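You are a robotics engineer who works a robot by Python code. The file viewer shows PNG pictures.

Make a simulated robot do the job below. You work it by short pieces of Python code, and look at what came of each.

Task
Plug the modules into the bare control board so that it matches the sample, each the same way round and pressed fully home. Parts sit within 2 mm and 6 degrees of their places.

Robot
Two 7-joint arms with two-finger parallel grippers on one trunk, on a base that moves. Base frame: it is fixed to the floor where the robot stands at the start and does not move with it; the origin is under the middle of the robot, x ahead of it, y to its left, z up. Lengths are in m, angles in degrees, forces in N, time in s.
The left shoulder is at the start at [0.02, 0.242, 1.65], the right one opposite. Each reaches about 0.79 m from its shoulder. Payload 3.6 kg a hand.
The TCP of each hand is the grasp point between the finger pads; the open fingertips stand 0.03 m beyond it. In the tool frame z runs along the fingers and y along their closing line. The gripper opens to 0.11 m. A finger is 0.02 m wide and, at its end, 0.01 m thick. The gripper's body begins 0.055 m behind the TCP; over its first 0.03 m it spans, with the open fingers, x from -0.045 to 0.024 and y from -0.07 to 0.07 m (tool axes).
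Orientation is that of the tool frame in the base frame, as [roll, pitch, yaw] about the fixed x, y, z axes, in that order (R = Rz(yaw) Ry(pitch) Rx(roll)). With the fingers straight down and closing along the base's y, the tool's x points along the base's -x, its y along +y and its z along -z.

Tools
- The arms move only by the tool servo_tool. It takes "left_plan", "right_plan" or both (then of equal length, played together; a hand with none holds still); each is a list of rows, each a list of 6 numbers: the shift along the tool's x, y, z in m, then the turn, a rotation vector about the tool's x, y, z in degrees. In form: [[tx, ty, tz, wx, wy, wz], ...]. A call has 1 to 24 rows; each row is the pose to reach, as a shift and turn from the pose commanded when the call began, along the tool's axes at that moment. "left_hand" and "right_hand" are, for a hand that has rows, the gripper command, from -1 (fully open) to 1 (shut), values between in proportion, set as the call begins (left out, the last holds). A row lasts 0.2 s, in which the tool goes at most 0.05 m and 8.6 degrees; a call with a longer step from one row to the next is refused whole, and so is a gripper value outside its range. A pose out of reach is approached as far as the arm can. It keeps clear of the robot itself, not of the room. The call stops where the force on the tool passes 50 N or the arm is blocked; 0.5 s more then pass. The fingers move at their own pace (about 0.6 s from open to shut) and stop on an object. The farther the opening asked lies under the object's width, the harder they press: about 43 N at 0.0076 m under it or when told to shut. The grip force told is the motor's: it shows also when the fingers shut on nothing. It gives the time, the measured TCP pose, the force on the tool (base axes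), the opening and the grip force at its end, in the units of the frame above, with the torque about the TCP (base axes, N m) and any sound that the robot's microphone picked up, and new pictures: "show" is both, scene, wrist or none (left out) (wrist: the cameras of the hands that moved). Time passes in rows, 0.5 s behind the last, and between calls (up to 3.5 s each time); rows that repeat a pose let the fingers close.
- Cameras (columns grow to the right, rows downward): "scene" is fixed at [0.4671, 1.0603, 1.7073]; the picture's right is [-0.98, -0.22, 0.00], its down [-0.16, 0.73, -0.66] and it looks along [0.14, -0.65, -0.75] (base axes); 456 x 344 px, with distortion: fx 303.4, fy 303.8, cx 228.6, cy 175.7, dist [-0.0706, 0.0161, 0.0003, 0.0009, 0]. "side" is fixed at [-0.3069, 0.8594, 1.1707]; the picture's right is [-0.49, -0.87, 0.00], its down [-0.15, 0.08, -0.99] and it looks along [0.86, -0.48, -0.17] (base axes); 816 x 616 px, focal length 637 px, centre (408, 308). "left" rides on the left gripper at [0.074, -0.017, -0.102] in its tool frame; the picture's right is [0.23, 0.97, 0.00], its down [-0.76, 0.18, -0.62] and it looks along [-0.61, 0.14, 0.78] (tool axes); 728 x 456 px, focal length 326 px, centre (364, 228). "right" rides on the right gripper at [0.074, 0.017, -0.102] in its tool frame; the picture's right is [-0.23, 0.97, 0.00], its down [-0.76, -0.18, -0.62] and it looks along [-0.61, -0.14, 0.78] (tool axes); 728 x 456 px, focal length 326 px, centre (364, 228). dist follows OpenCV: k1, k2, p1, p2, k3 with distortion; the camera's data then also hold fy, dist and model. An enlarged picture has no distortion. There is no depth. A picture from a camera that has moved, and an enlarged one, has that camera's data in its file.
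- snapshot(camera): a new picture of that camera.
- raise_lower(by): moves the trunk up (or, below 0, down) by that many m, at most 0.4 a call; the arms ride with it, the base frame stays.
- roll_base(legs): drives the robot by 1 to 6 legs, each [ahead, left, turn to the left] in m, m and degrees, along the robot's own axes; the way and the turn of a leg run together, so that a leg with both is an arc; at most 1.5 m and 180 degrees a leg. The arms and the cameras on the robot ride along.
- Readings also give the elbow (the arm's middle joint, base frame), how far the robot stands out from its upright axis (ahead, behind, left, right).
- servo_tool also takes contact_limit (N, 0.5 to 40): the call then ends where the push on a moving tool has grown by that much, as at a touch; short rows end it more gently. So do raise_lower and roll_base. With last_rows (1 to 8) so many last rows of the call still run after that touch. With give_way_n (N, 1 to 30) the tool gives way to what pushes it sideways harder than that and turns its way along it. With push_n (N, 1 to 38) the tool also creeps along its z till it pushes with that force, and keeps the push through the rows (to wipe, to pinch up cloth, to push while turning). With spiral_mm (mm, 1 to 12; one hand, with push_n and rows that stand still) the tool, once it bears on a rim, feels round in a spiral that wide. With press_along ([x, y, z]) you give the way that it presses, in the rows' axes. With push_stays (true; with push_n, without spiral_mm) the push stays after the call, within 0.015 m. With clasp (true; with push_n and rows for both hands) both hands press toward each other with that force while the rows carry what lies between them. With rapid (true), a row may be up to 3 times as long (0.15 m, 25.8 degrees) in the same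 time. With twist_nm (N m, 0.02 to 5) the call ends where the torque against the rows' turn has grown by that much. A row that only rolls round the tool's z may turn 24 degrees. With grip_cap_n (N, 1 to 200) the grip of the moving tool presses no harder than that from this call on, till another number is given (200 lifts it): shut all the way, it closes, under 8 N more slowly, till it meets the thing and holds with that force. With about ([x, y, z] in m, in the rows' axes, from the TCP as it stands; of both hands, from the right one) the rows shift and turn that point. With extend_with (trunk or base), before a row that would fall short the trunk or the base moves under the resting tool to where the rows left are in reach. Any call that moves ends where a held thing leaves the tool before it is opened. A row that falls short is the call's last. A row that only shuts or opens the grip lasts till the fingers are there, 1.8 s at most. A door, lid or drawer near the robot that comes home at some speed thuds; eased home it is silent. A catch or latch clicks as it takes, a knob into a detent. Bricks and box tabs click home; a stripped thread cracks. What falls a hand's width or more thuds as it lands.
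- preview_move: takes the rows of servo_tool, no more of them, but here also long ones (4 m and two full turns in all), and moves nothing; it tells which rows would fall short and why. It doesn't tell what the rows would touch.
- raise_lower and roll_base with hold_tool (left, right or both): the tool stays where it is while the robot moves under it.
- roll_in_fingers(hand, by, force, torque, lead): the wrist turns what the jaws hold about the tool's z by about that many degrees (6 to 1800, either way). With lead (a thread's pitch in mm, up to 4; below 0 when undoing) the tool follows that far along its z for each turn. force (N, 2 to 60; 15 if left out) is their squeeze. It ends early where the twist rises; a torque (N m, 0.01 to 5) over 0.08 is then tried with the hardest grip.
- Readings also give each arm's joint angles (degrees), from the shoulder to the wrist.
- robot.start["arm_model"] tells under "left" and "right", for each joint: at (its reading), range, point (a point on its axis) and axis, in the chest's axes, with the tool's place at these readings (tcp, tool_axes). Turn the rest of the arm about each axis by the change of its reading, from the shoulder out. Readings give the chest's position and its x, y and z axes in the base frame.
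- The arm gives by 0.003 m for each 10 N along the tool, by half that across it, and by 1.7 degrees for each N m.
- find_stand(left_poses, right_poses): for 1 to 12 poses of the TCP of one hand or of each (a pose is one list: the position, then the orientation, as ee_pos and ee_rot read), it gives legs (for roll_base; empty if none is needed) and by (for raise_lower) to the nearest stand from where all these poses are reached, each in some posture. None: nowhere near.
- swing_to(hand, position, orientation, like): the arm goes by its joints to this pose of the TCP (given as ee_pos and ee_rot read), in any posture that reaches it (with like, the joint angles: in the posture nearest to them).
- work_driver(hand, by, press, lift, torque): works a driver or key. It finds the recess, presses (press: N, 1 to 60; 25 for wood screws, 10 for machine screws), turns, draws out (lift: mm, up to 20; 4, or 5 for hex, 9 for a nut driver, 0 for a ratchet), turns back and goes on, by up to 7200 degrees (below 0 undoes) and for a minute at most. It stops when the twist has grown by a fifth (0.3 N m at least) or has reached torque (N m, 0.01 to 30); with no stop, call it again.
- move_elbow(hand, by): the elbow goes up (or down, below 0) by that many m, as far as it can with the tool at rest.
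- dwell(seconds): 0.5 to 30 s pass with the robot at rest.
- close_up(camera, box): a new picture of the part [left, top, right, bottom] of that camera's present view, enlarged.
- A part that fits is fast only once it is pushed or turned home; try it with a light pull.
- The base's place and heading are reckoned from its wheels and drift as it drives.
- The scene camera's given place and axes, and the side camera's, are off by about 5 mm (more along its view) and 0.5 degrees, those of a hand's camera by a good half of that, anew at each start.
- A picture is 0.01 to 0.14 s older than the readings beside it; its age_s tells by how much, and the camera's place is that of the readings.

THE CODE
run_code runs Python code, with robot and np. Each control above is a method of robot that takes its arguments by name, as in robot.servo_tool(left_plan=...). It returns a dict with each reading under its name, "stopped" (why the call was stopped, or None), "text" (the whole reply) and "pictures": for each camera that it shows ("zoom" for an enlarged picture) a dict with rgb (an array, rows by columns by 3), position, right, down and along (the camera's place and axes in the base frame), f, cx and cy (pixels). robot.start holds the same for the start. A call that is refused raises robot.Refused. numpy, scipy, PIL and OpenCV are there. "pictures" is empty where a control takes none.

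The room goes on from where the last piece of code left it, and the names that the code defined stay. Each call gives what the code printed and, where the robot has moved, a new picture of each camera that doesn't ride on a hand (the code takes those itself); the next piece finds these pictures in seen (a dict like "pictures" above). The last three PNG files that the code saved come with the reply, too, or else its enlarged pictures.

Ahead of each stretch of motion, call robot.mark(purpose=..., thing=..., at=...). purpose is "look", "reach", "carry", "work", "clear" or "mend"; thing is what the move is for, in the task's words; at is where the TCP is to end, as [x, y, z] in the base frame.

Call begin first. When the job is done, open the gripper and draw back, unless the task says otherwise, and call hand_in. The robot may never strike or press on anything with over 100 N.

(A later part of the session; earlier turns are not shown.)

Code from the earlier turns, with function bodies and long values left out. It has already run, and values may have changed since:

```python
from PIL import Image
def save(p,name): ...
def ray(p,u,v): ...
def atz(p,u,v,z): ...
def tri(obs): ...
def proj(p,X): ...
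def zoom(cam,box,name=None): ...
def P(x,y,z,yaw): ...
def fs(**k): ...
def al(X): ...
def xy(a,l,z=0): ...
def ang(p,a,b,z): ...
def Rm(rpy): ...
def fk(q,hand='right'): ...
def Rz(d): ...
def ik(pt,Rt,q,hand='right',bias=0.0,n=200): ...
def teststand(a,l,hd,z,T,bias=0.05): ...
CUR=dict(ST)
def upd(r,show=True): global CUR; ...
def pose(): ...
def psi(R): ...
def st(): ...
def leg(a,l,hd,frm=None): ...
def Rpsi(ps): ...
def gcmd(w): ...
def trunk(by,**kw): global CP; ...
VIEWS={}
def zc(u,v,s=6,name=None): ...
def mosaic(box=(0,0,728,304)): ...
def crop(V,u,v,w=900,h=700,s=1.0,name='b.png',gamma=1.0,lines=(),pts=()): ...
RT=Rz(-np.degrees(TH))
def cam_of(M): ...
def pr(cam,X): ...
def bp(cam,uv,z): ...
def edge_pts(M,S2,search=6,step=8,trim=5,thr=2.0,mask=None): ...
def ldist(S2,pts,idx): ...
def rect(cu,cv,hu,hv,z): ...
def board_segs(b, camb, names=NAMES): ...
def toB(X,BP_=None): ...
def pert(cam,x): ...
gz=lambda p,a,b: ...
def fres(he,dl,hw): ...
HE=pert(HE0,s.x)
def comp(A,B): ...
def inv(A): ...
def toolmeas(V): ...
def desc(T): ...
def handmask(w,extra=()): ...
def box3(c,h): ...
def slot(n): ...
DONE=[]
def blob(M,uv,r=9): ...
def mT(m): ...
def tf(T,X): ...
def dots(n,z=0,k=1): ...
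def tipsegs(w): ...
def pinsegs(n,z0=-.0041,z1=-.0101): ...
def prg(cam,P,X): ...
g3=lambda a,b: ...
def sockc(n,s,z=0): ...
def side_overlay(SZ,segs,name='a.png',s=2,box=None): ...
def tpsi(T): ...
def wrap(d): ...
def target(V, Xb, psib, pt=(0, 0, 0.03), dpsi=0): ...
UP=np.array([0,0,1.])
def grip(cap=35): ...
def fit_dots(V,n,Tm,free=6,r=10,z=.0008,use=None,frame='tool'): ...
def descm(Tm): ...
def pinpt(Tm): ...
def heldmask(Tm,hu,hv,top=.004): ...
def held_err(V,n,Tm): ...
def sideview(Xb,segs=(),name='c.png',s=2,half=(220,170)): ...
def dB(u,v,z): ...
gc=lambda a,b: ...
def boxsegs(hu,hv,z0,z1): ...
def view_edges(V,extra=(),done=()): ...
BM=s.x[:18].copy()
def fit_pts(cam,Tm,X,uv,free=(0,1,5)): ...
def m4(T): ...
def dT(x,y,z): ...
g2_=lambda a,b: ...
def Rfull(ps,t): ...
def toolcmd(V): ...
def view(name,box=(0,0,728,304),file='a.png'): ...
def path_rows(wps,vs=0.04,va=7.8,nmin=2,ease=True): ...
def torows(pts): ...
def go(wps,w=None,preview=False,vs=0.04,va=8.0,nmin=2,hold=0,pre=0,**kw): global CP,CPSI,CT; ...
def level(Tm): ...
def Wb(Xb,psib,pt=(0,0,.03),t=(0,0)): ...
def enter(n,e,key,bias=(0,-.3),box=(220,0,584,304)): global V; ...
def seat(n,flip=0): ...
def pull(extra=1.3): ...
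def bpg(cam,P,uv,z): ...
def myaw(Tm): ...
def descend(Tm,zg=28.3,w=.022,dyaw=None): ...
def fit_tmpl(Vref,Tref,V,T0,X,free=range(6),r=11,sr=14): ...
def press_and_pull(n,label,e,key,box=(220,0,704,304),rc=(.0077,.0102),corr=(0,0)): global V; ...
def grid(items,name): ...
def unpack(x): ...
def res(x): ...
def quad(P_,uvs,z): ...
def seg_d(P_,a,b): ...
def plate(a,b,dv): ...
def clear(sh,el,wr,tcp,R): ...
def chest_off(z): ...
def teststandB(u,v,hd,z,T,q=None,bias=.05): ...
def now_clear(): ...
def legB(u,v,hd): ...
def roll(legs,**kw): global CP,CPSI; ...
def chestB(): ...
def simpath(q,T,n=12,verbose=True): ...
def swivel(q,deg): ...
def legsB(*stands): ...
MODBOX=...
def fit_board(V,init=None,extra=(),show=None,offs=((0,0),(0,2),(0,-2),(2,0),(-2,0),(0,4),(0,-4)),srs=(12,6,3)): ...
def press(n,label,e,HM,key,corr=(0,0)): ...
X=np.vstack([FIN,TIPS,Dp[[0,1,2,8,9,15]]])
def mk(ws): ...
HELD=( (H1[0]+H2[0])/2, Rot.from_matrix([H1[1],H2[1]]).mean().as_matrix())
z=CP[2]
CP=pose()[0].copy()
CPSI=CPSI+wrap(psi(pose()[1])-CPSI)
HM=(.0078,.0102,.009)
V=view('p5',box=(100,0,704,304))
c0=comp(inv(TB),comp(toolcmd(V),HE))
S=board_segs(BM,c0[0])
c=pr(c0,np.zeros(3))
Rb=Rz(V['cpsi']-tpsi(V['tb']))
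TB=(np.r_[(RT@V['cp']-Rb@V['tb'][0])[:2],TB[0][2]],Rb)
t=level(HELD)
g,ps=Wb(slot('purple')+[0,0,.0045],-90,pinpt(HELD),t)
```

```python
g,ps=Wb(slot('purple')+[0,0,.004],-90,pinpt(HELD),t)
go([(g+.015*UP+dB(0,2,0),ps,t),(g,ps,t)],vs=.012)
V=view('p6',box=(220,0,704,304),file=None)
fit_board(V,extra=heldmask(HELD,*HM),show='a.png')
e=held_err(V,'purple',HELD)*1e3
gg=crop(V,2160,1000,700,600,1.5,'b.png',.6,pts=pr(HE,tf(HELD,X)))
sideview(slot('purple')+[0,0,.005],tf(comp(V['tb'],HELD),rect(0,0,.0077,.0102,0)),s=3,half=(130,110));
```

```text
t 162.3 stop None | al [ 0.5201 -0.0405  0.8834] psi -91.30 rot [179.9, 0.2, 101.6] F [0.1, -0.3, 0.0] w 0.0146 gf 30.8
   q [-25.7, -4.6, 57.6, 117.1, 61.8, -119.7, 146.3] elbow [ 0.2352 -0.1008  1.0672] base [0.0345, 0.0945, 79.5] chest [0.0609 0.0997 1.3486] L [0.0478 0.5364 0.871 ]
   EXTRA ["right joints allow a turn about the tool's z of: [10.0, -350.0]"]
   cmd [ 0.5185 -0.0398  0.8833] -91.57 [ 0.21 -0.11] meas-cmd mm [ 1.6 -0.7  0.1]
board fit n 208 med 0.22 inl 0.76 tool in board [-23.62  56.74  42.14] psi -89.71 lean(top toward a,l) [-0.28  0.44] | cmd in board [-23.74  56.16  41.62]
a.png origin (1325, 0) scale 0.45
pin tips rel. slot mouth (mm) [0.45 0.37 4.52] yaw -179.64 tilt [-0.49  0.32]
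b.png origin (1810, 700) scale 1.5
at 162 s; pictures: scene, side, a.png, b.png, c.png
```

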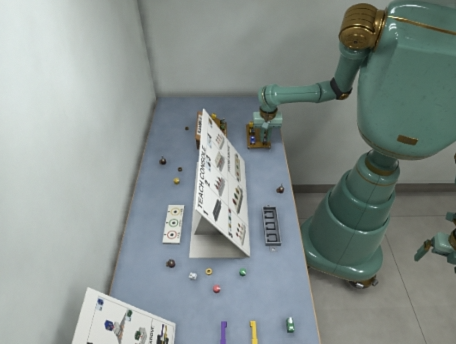

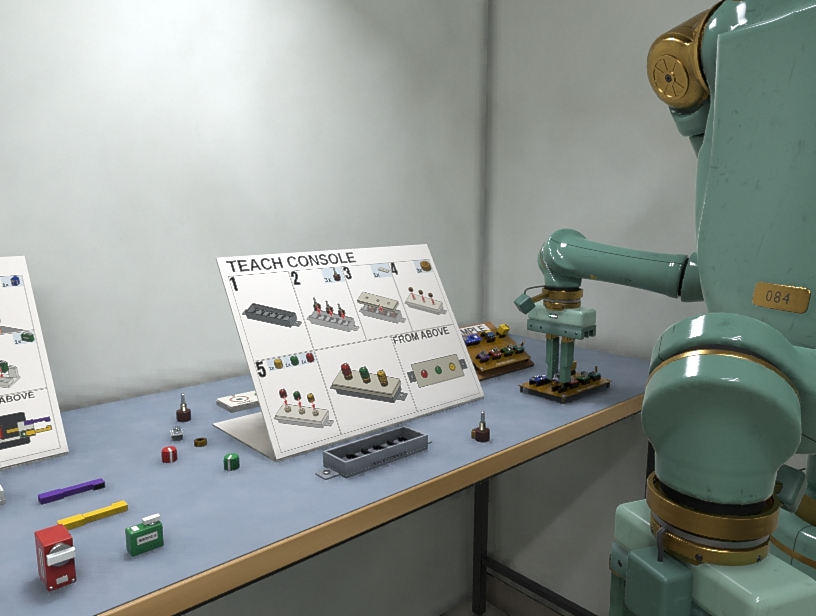

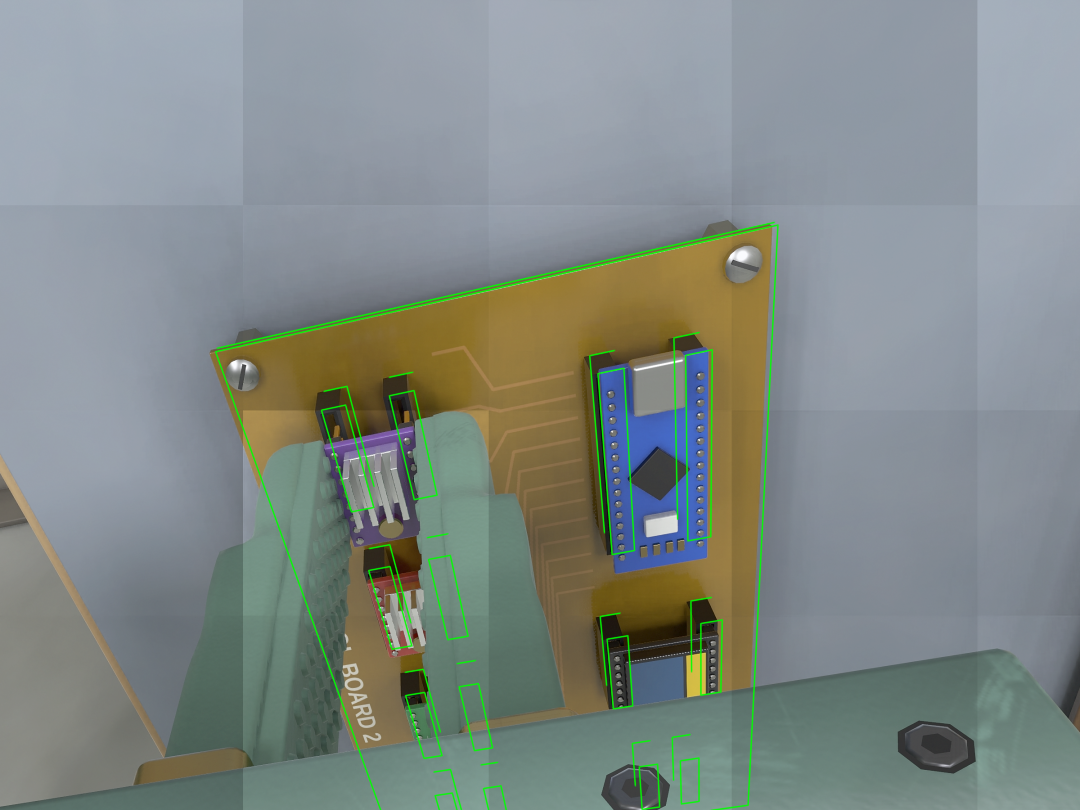

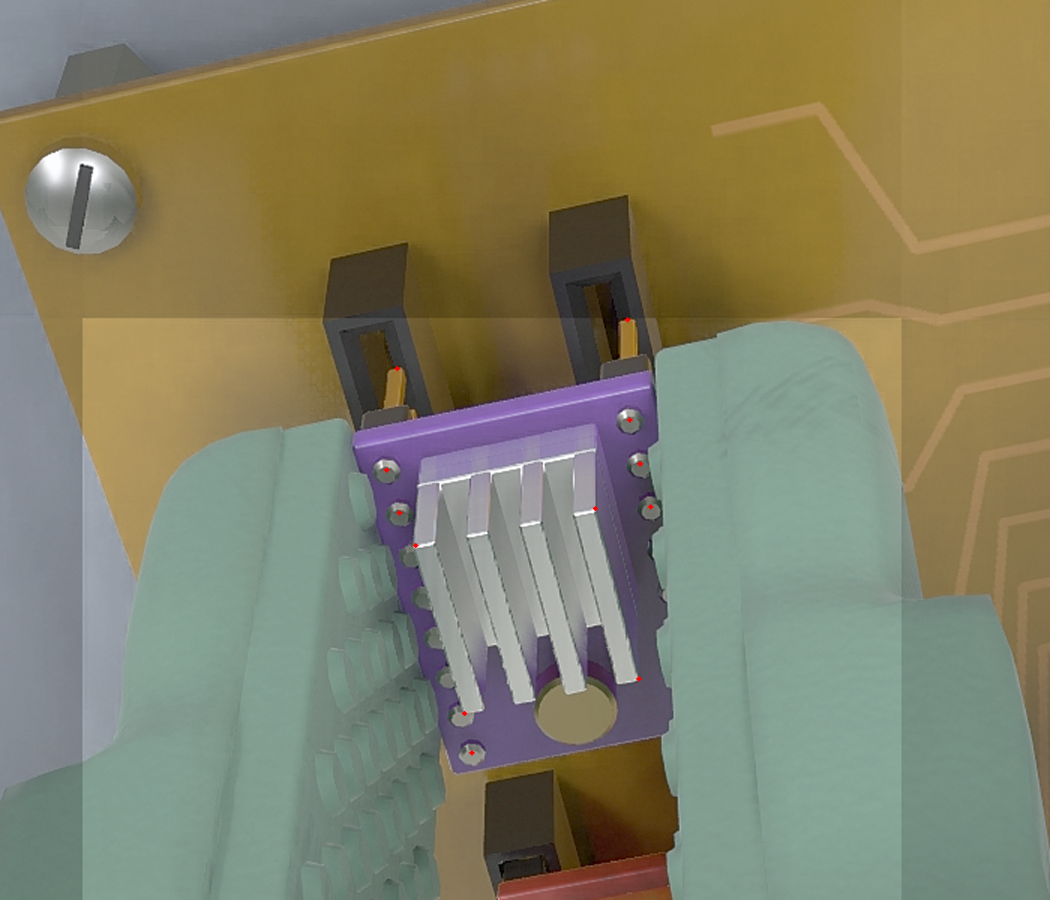

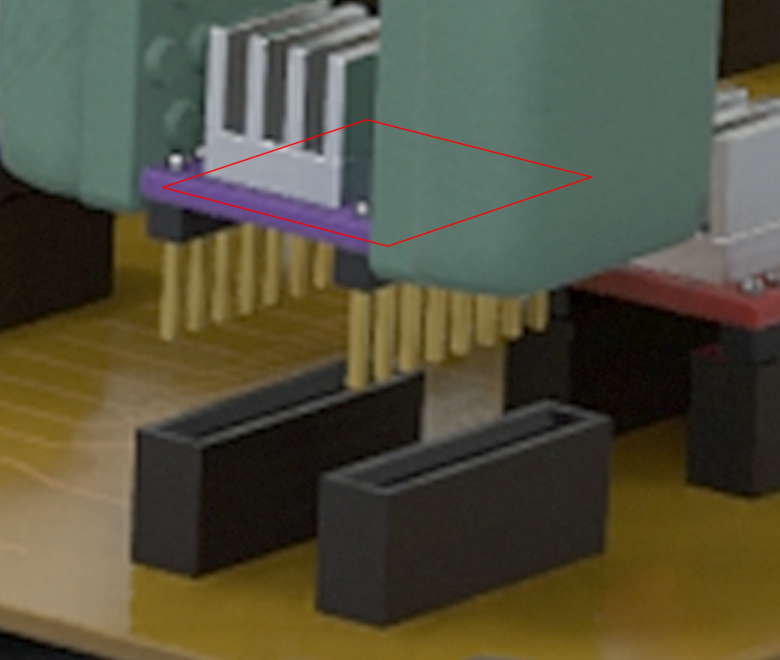

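```python
cb0=V['cb']
fit_board(V,init=(cb0[0]+[.001,0,.001],cb0[1]),extra=heldmask(HELD,*HM),offs=[(0,0),(0,.5),(0,-.5),(.4,0),(0,-1)],srs=(7,5,3),show='a.png')
e=held_err(V,'purple',HELD)*1e3
S=board_segs(BM,V['cb'][0])
gg=crop(V,2160,1000,700,600,1.5,'b.png',.6,lines=pr(V['cb'],S))
sideview(slot('purple')+[0,0,.005],tf(comp(V['tb'],HELD),rect(0,0,.0077,.0102,0)),s=3,half=(130,110));
```

```text
board fit n 294 med 0.17 inl 0.85 tool in board [-22.44  56.7   41.74] psi -89.77 lean(top toward a,l) [-0.22  0.61] | cmd in board [-23.74  56.16  41.62]
a.png origin (1315, 0) scale 0.45
pin tips rel. slot mouth (mm) [1.59 0.21 4.14] yaw -179.70 tilt [-0.43  0.49]
b.png origin (1810, 700) scale 1.5
at 162 s; pictures: a.png, b.png, c.png
```

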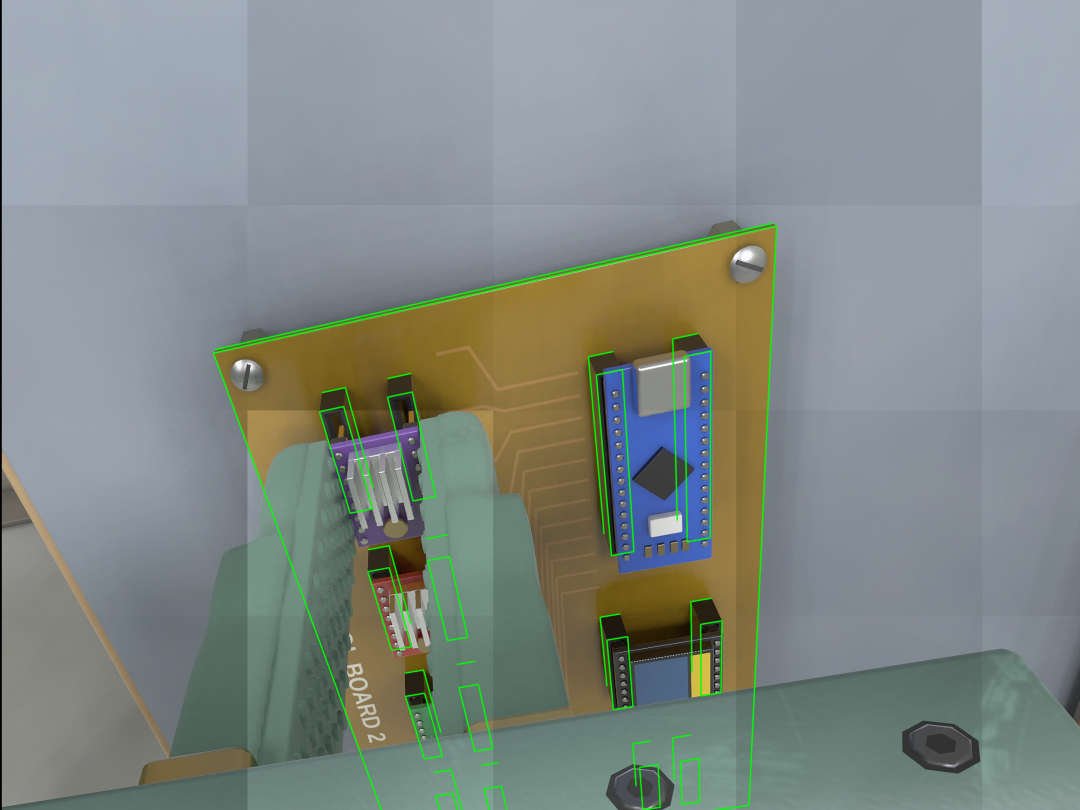

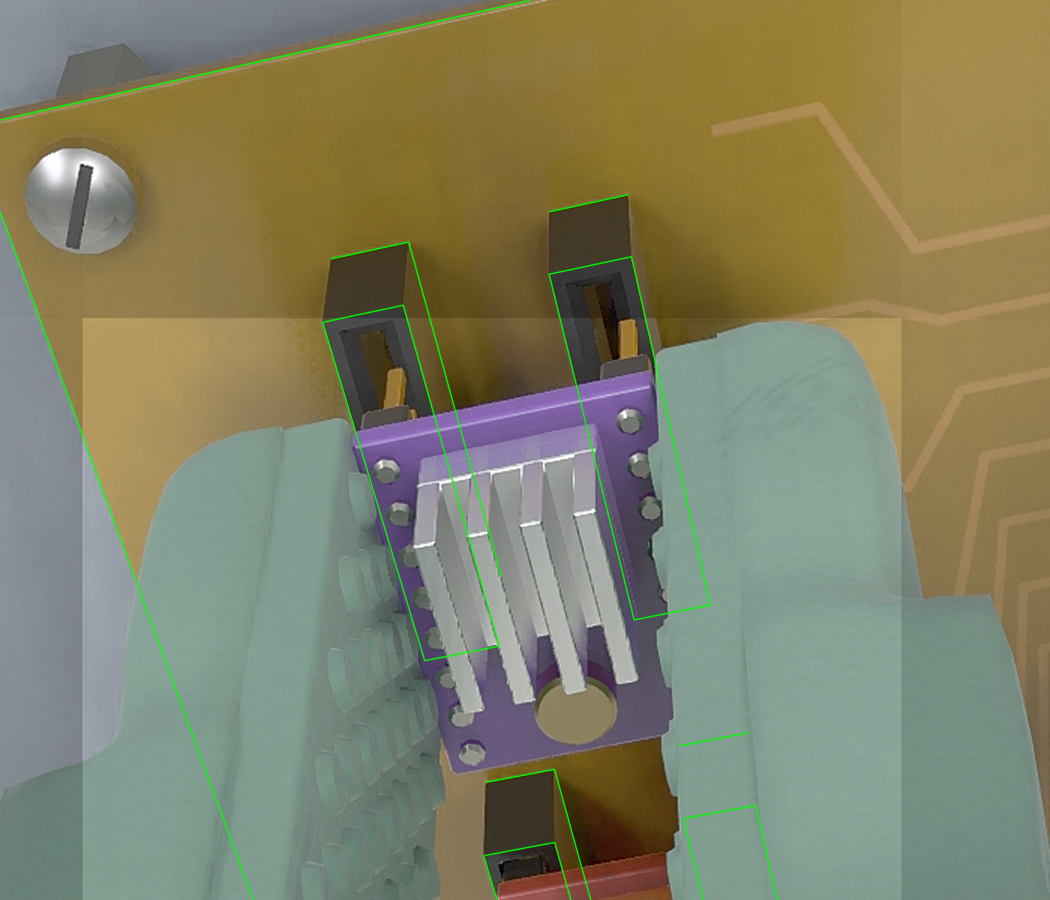

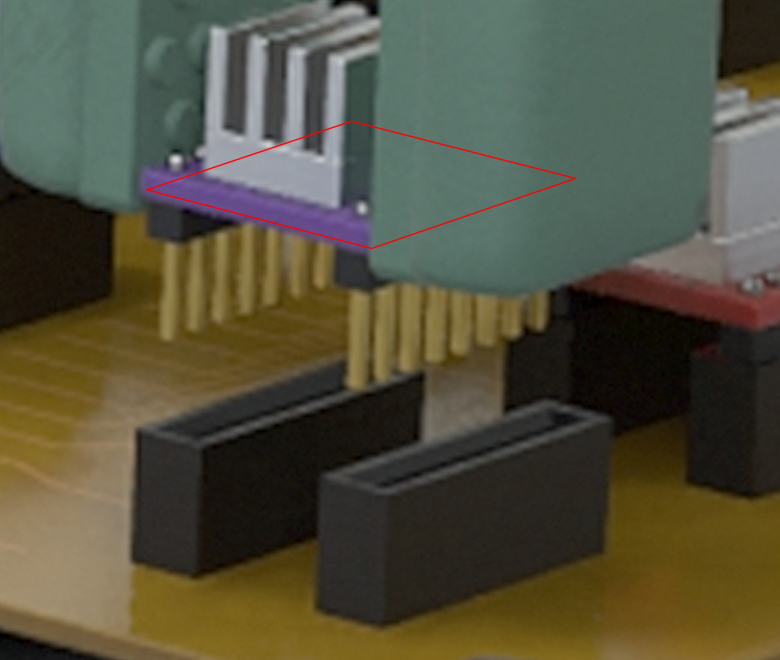

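```python
e=np.array([1.55,.45,4.7])
HELD=(HELD[0]+np.array([.25,.05,-.5])*1e-3,HELD[1])
e=enter('purple',e,'p7',bias=(0,0),box=(220,0,704,304))
S=board_segs(BM,V['cb'][0])
gg=crop(V,2160,1000,700,600,1.5,'b.png',.6,lines=pr(V['cb'],S))
sideview(slot('purple')+[0,0,.005],tf(seat('purple'),rect(0,0,.0077,.0102,0)),s=3,half=(130,110));
```

```text
t 163.6 stop None | al [ 0.5179 -0.0391  0.8776] psi -91.20 rot [179.8, 0.3, 101.7] F [-1.1, -0.5, 6.1] w 0.0146 gf 30.7
   q [-25.8, -4.9, 57.3, 116.2, 60.4, -117.8, 145.0] elbow [ 0.2321 -0.101   1.0672] base [0.0345, 0.0945, 79.5] chest [0.0592 0.101  1.3492] L [0.0475 0.5364 0.8709]
   EXTRA ["right joints allow a turn about the tool's z of: [10.0, -350.0]"]
   cmd [ 0.5169 -0.0402  0.8746] -91.57 [ 0.21 -0.11] meas-cmd mm [1.  1.1 3. ]
board fit n 273 med 0.19 inl 0.87 tool in board [-24.16  56.15  36.19] psi -89.69 lean(top toward a,l) [-0.33  0.61] | cmd in board [-25.29  55.71  32.92]
[-0.03, 0.03, 0.01]
pin tips rel. slot mouth (mm) [-0.02 -0.08 -0.92] yaw -179.61 tilt [-0.53  0.5 ]
b.png origin (1810, 700) scale 1.5
at 164 s; pictures: scene, side, b.png, c.png
```

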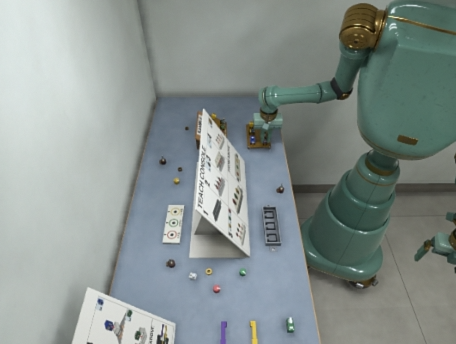

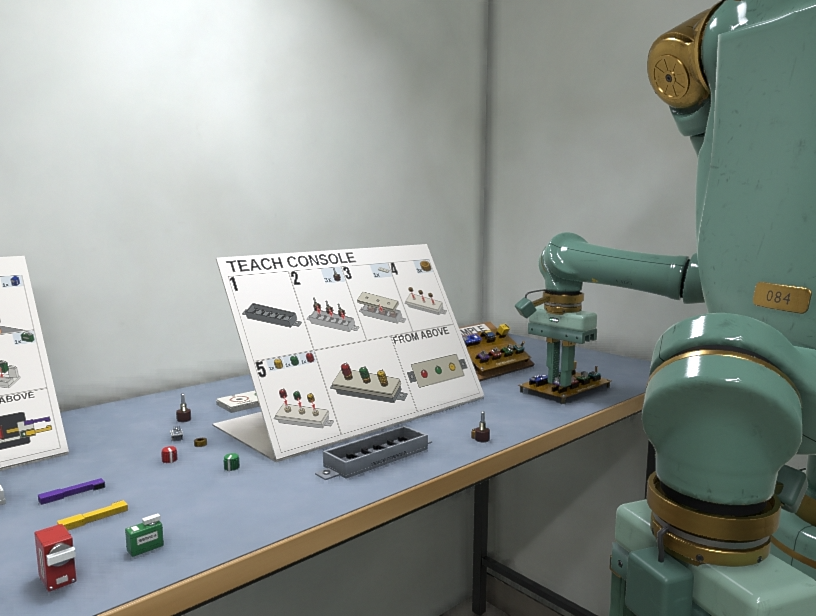

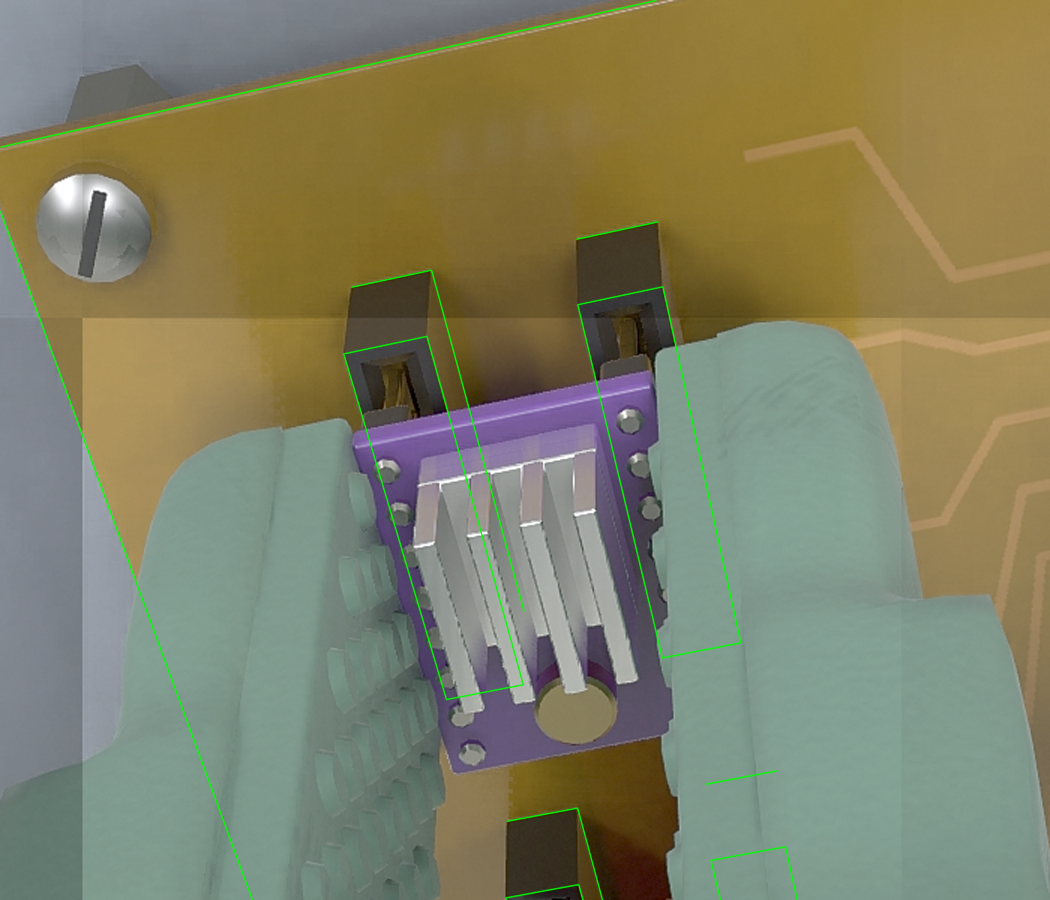

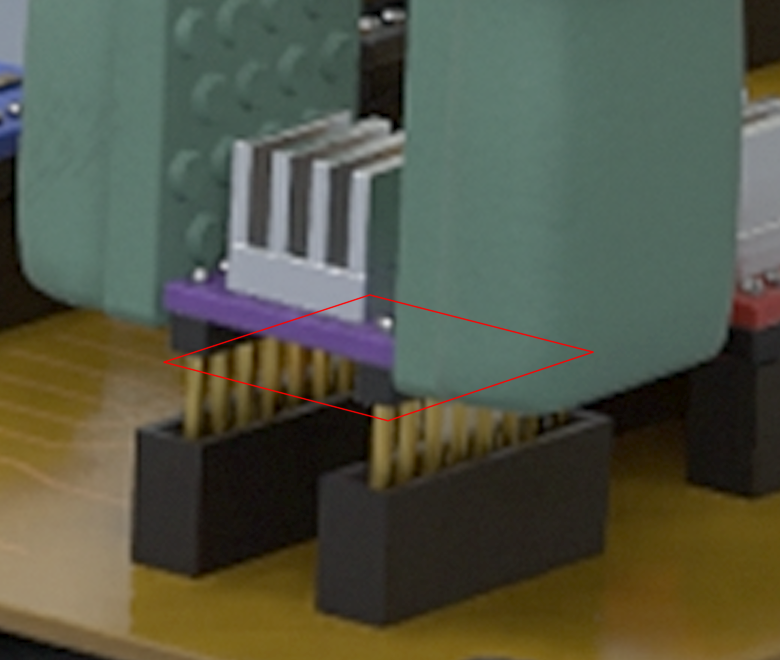

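```python
press_and_pull('purple','purple driver module',e,'p8',box=(220,0,704,304),corr=(0,0))
```

```text
t 165.2 stop None | al [ 0.5187 -0.0404  0.8715] psi -91.20 rot [179.5, 0.4, 101.7] F [-2.2, -0.9, 21.6] w 0.0146 gf 31.4
   q [-25.8, -5.0, 57.0, 115.1, 59.0, -115.8, 143.7] elbow [ 0.2357 -0.0973  1.0653] base [0.0346, 0.0945, 79.5] chest [0.0584 0.1004 1.3488] L [0.0464 0.536  0.8712]
   EXTRA ["right joints allow a turn about the tool's z of: [10.0, -350.0]", 'heard: snap']
   cmd [ 0.5169 -0.0402  0.8635] -91.57 [ 0.21 -0.11] meas-cmd mm [ 1.8 -0.2  8. ]
[-0.08, 0.09, -0.05]
board fit n 261 med 0.17 inl 0.86 tool in board [-24.27  56.27  30.58] psi -89.70 lean(top toward a,l) [-0.64  0.61] | cmd in board [-25.29  55.71  21.76]
pin tips rel. slot mouth (mm) [ 0.08  0.04 -6.53] yaw -179.63 tilt [-0.85  0.49]
t 166.3 stop None | al [ 0.5187 -0.0405  0.872 ] psi -91.20 rot [179.7, 0.1, 101.7] F [1.5, 2.6, -4.4] w 0.0146 gf 31.1
   q [-25.9, -5.1, 57.1, 115.5, 59.5, -116.2, 144.0] elbow [ 0.2346 -0.0973  1.0653] base [0.0346, 0.0945, 79.5] chest [0.061  0.0996 1.3489] L [0.0498 0.5358 0.871 ]
   EXTRA ["right joints allow a turn about the tool's z of: [10.0, -350.0]"]
   cmd [ 0.5169 -0.0402  0.8739] -91.57 [ 0.21 -0.11] meas-cmd mm [ 1.8 -0.3 -1.9]
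board fit n 244 med 0.18 inl 0.86 tool in board [-24.12  56.19  31.01] psi -89.78 lean(top toward a,l) [-0.4   0.47] | cmd in board [-25.29  55.71  32.18]
pin tips rel. slot mouth (mm) [ 0.07  0.05 -6.11] yaw -179.70 tilt [-0.6   0.35]
at 166 s; pictures: scene, side, b.png, c.png
```

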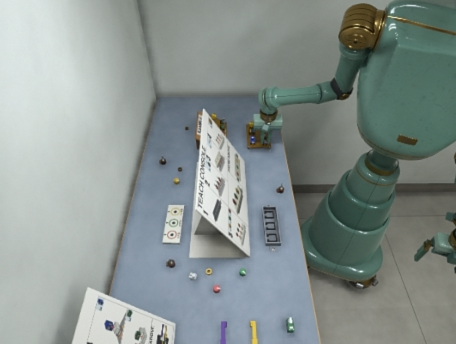

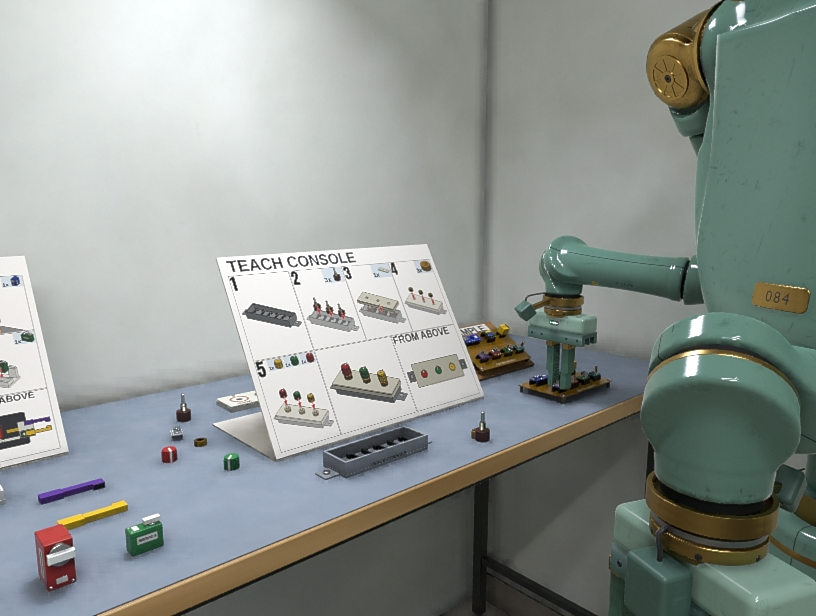

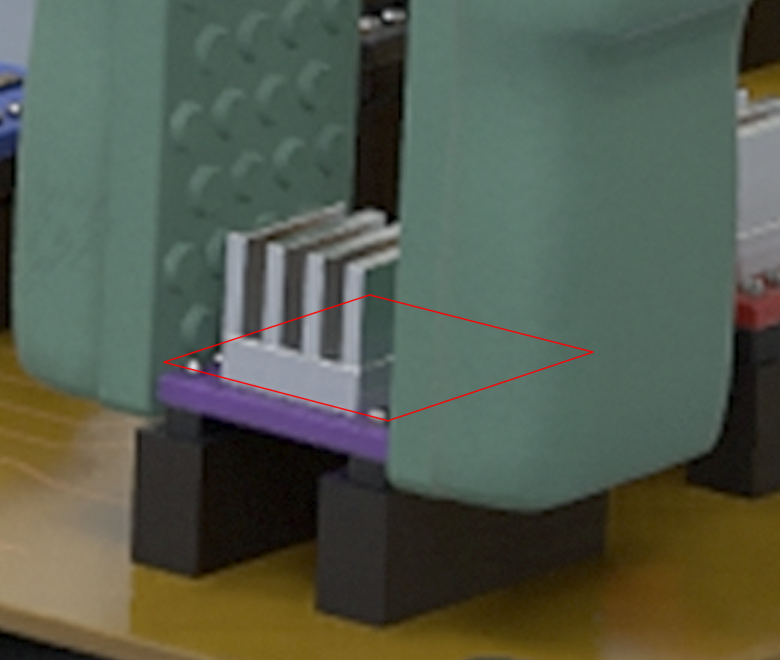

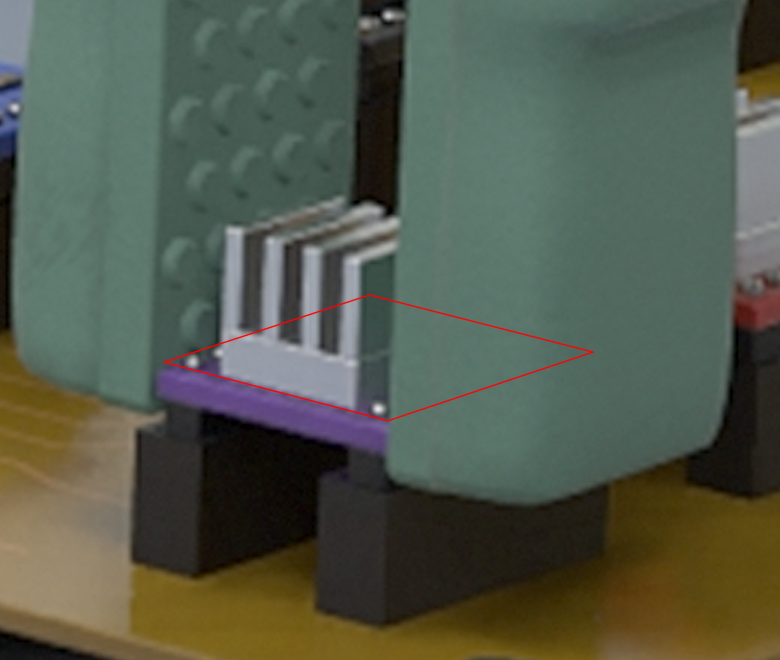

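```python
DONE.append('purple')
if 'purple' not in MODBOX: MODBOX['purple']=MODBOX['red']
gf=CP+dB(-50,-70,115)
wp=[(CP+.03*UP,CPSI,(0,0)),(CP+dB(-10,-14,70),CPSI+2,(0,0)),(gf,CPSI+8,(0,0))]
pts=path_rows(wp,.025,8,2); txt=robot.preview_move(right_plan=torows(pts))['text']; print(txt)
if 'every row is in reach' in txt:
    robot.mark(purpose='clear',thing='purple driver module',at=gf.tolist())
    go(wp,w=.036,pre=2,vs=.025)
    V=view('fin',box=(220,0,728,380))
    now_clear()
```

```text
every row is in reach
t 169.8 stop None | al [ 0.4644 -0.1089  0.9892] psi -83.60 rot [179.3, 0.2, 109.3] F [0.5, 0.3, 0.2] w 0.0356 gf 0.1
   q [-41.4, -9.5, 71.2, 136.9, 90.1, -134.9, 148.0] elbow [ 0.1837 -0.1578  1.1175] base [0.0345, 0.0945, 79.5] chest [0.0601 0.0997 1.3497] L [0.0485 0.5361 0.8696]
   EXTRA ["right joints allow a turn about the tool's z of: [20.0, -320.0]"]
   cmd [ 0.465  -0.1088  0.9889] -83.57 [0. 0.] meas-cmd mm [-0.6 -0.1  0.3]
board frame: base [-0.4907  0.1676] 68.2 shoulder [-0.2536  0.1119  0.5072] elbow [-0.3551 -0.071   0.2758] tcp [-0.0759 -0.0144  0.1475] {'fore': np.float64(0.3), 'upper': np.float64(0.481), 'body': np.float64(0.217), 'cam': np.float64(0.226), 'fing': np.float64(0.219), 'wall': np.float64(0.194)}
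at 170 s; pictures: scene, side, a.png
```

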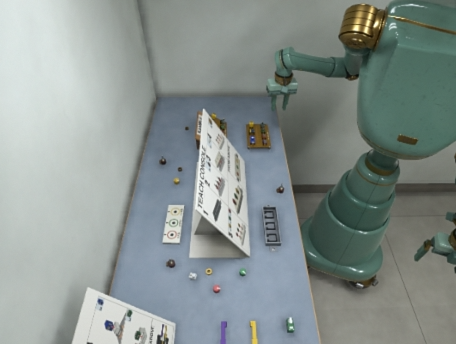

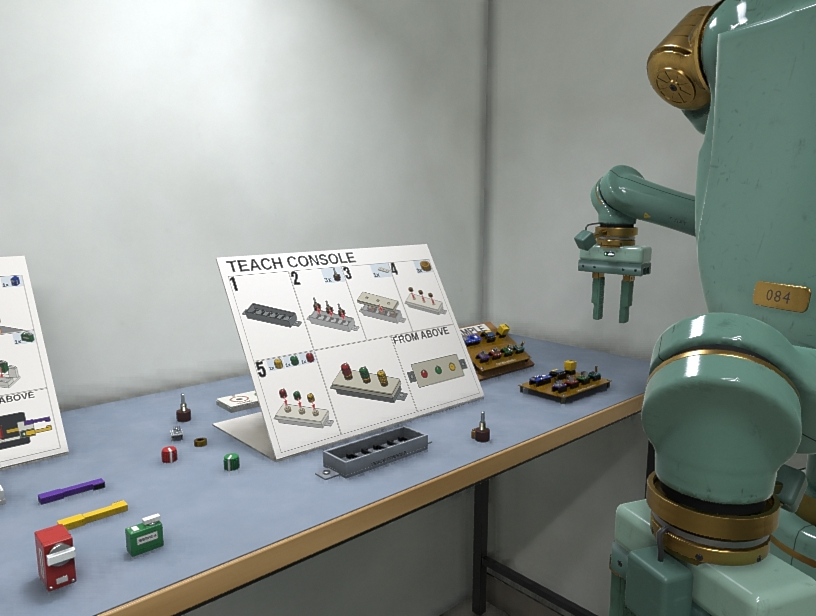

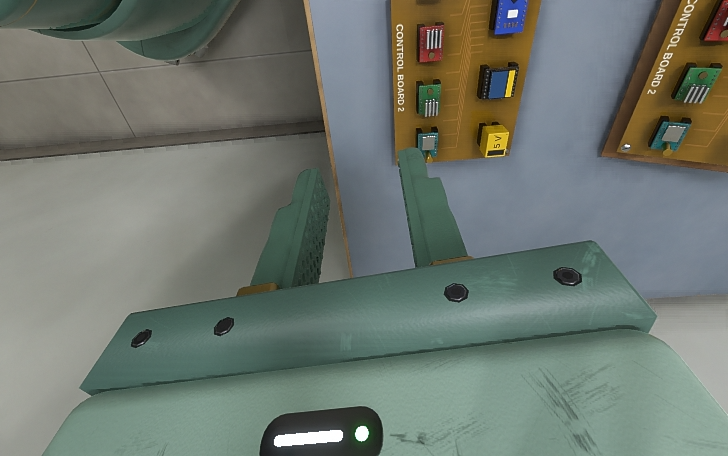

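```python
A=robot.close_up(camera='side',box=[512,345,618,425])['pictures']['zoom']; Image.fromarray((255*(A['rgb']/255.)**.7).astype(np.uint8)).resize((1224,924),Image.BICUBIC).save('a.png')
B=robot.close_up(camera='side',box=[445,308,551,388])['pictures']['zoom']; Image.fromarray((255*(B['rgb']/255.)**.7).astype(np.uint8)).resize((1224,924),Image.BICUBIC).save('b.png')
top=V['m']['rgb'][0:1050,2300:4368]; bot=VIEWS['p5']['m']['rgb'][400:1824,2156:4224]
im=np.vstack([top,bot]); Image.fromarray((255*(im/255.)**.75).astype(np.uint8)).resize((1034,1237),Image.LANCZOS).save('c.png')
```

```text
at 170 s; pictures: a.png, b.png, c.png
```

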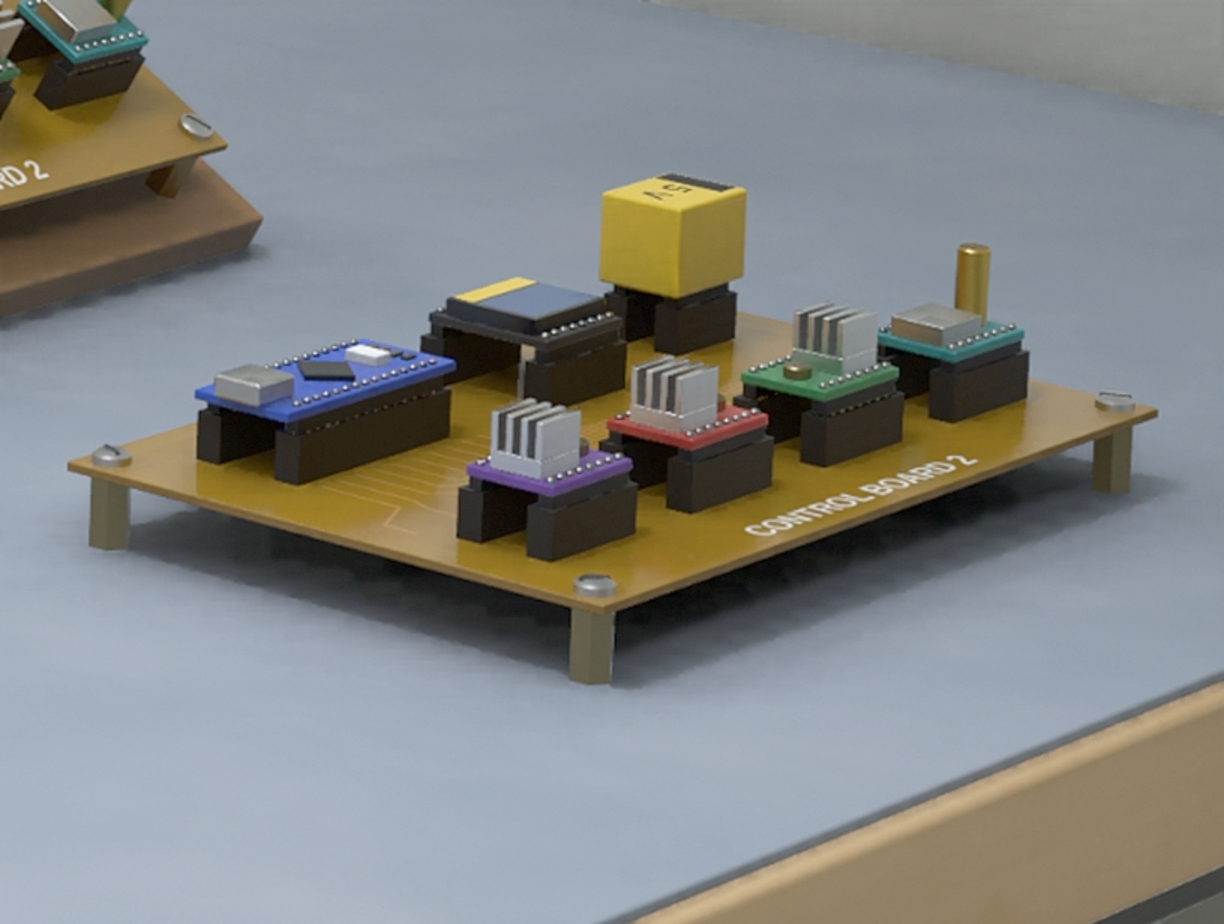

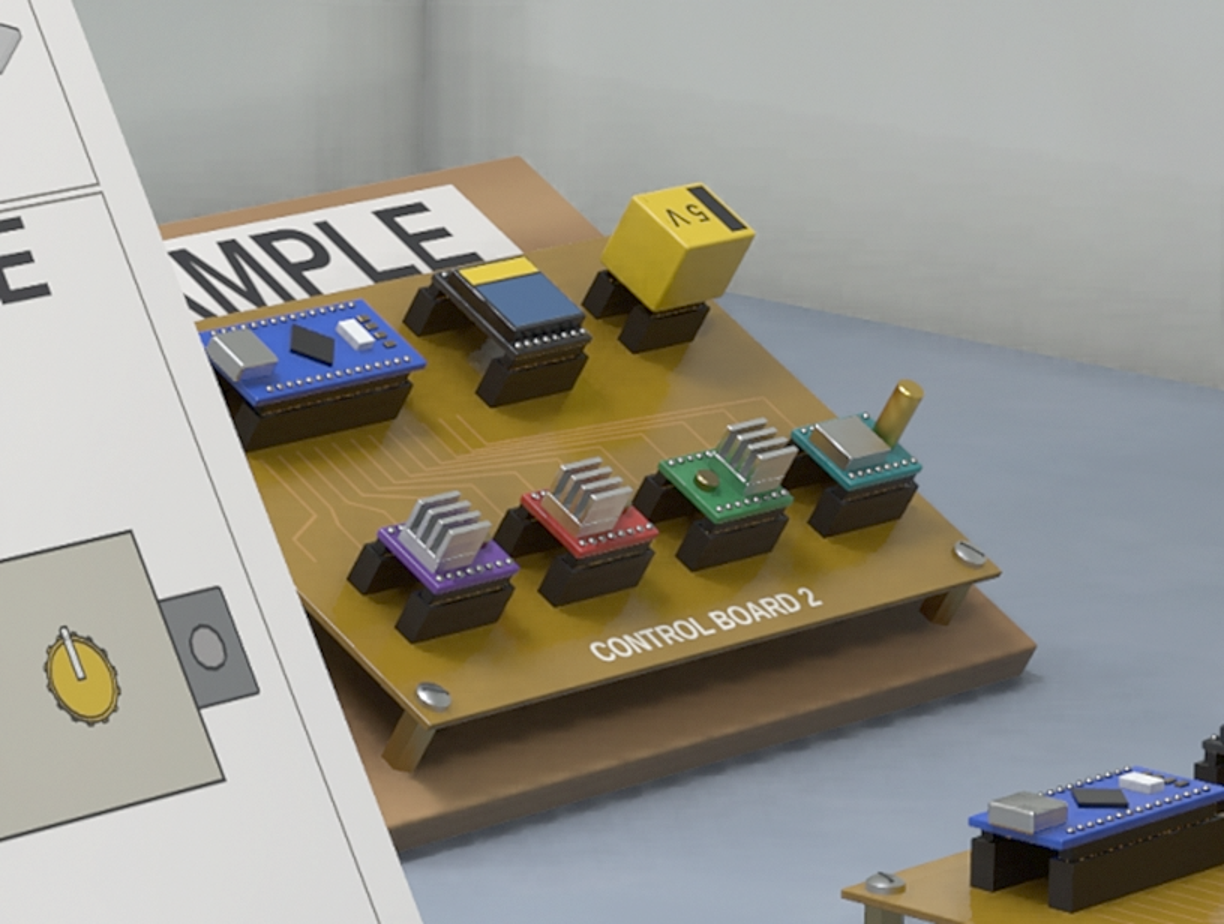

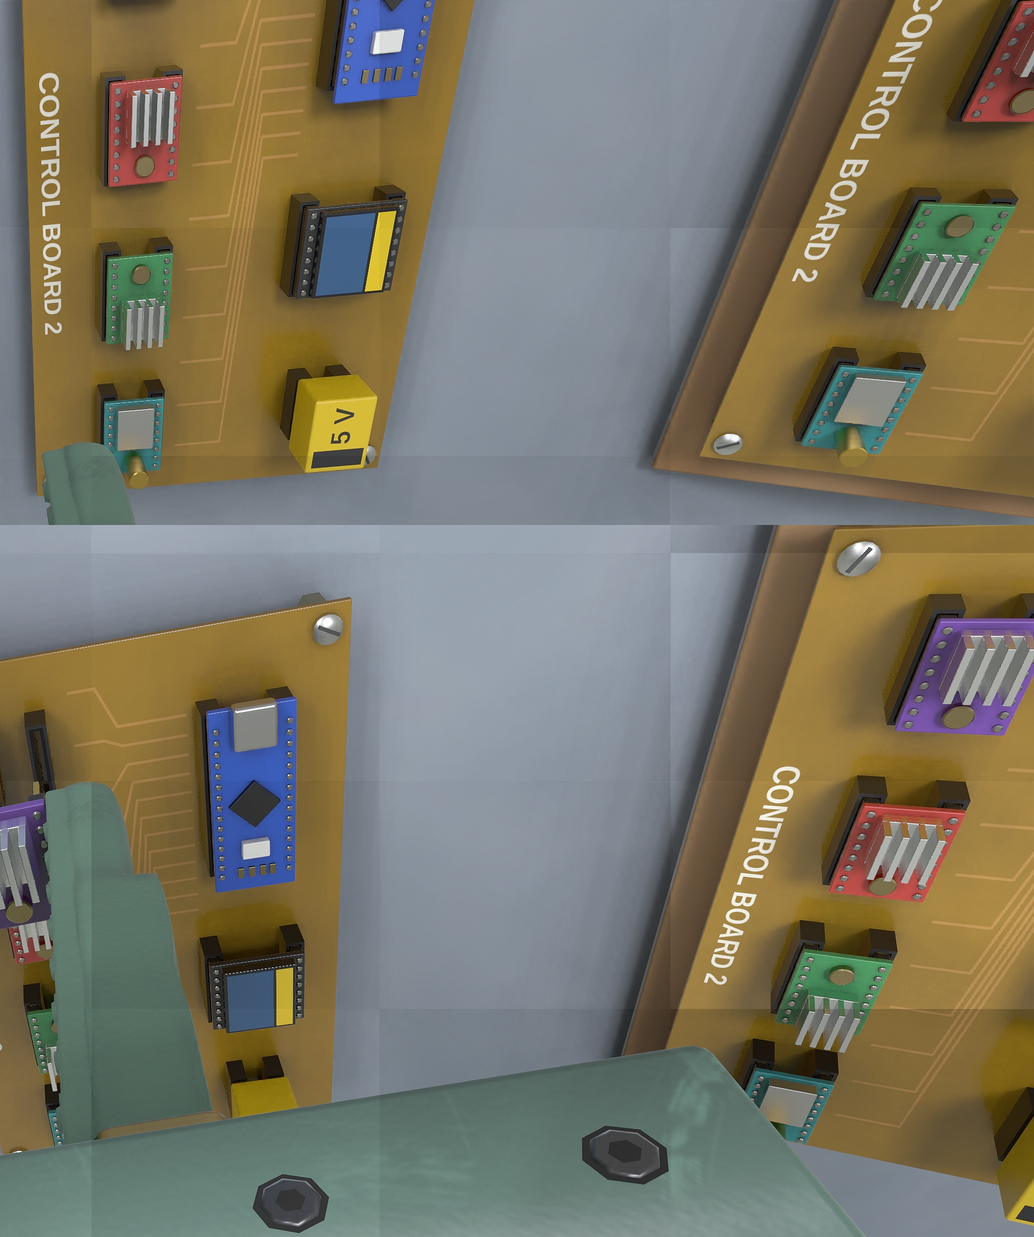

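Request:
hand_in()

```text
Handed in.
```

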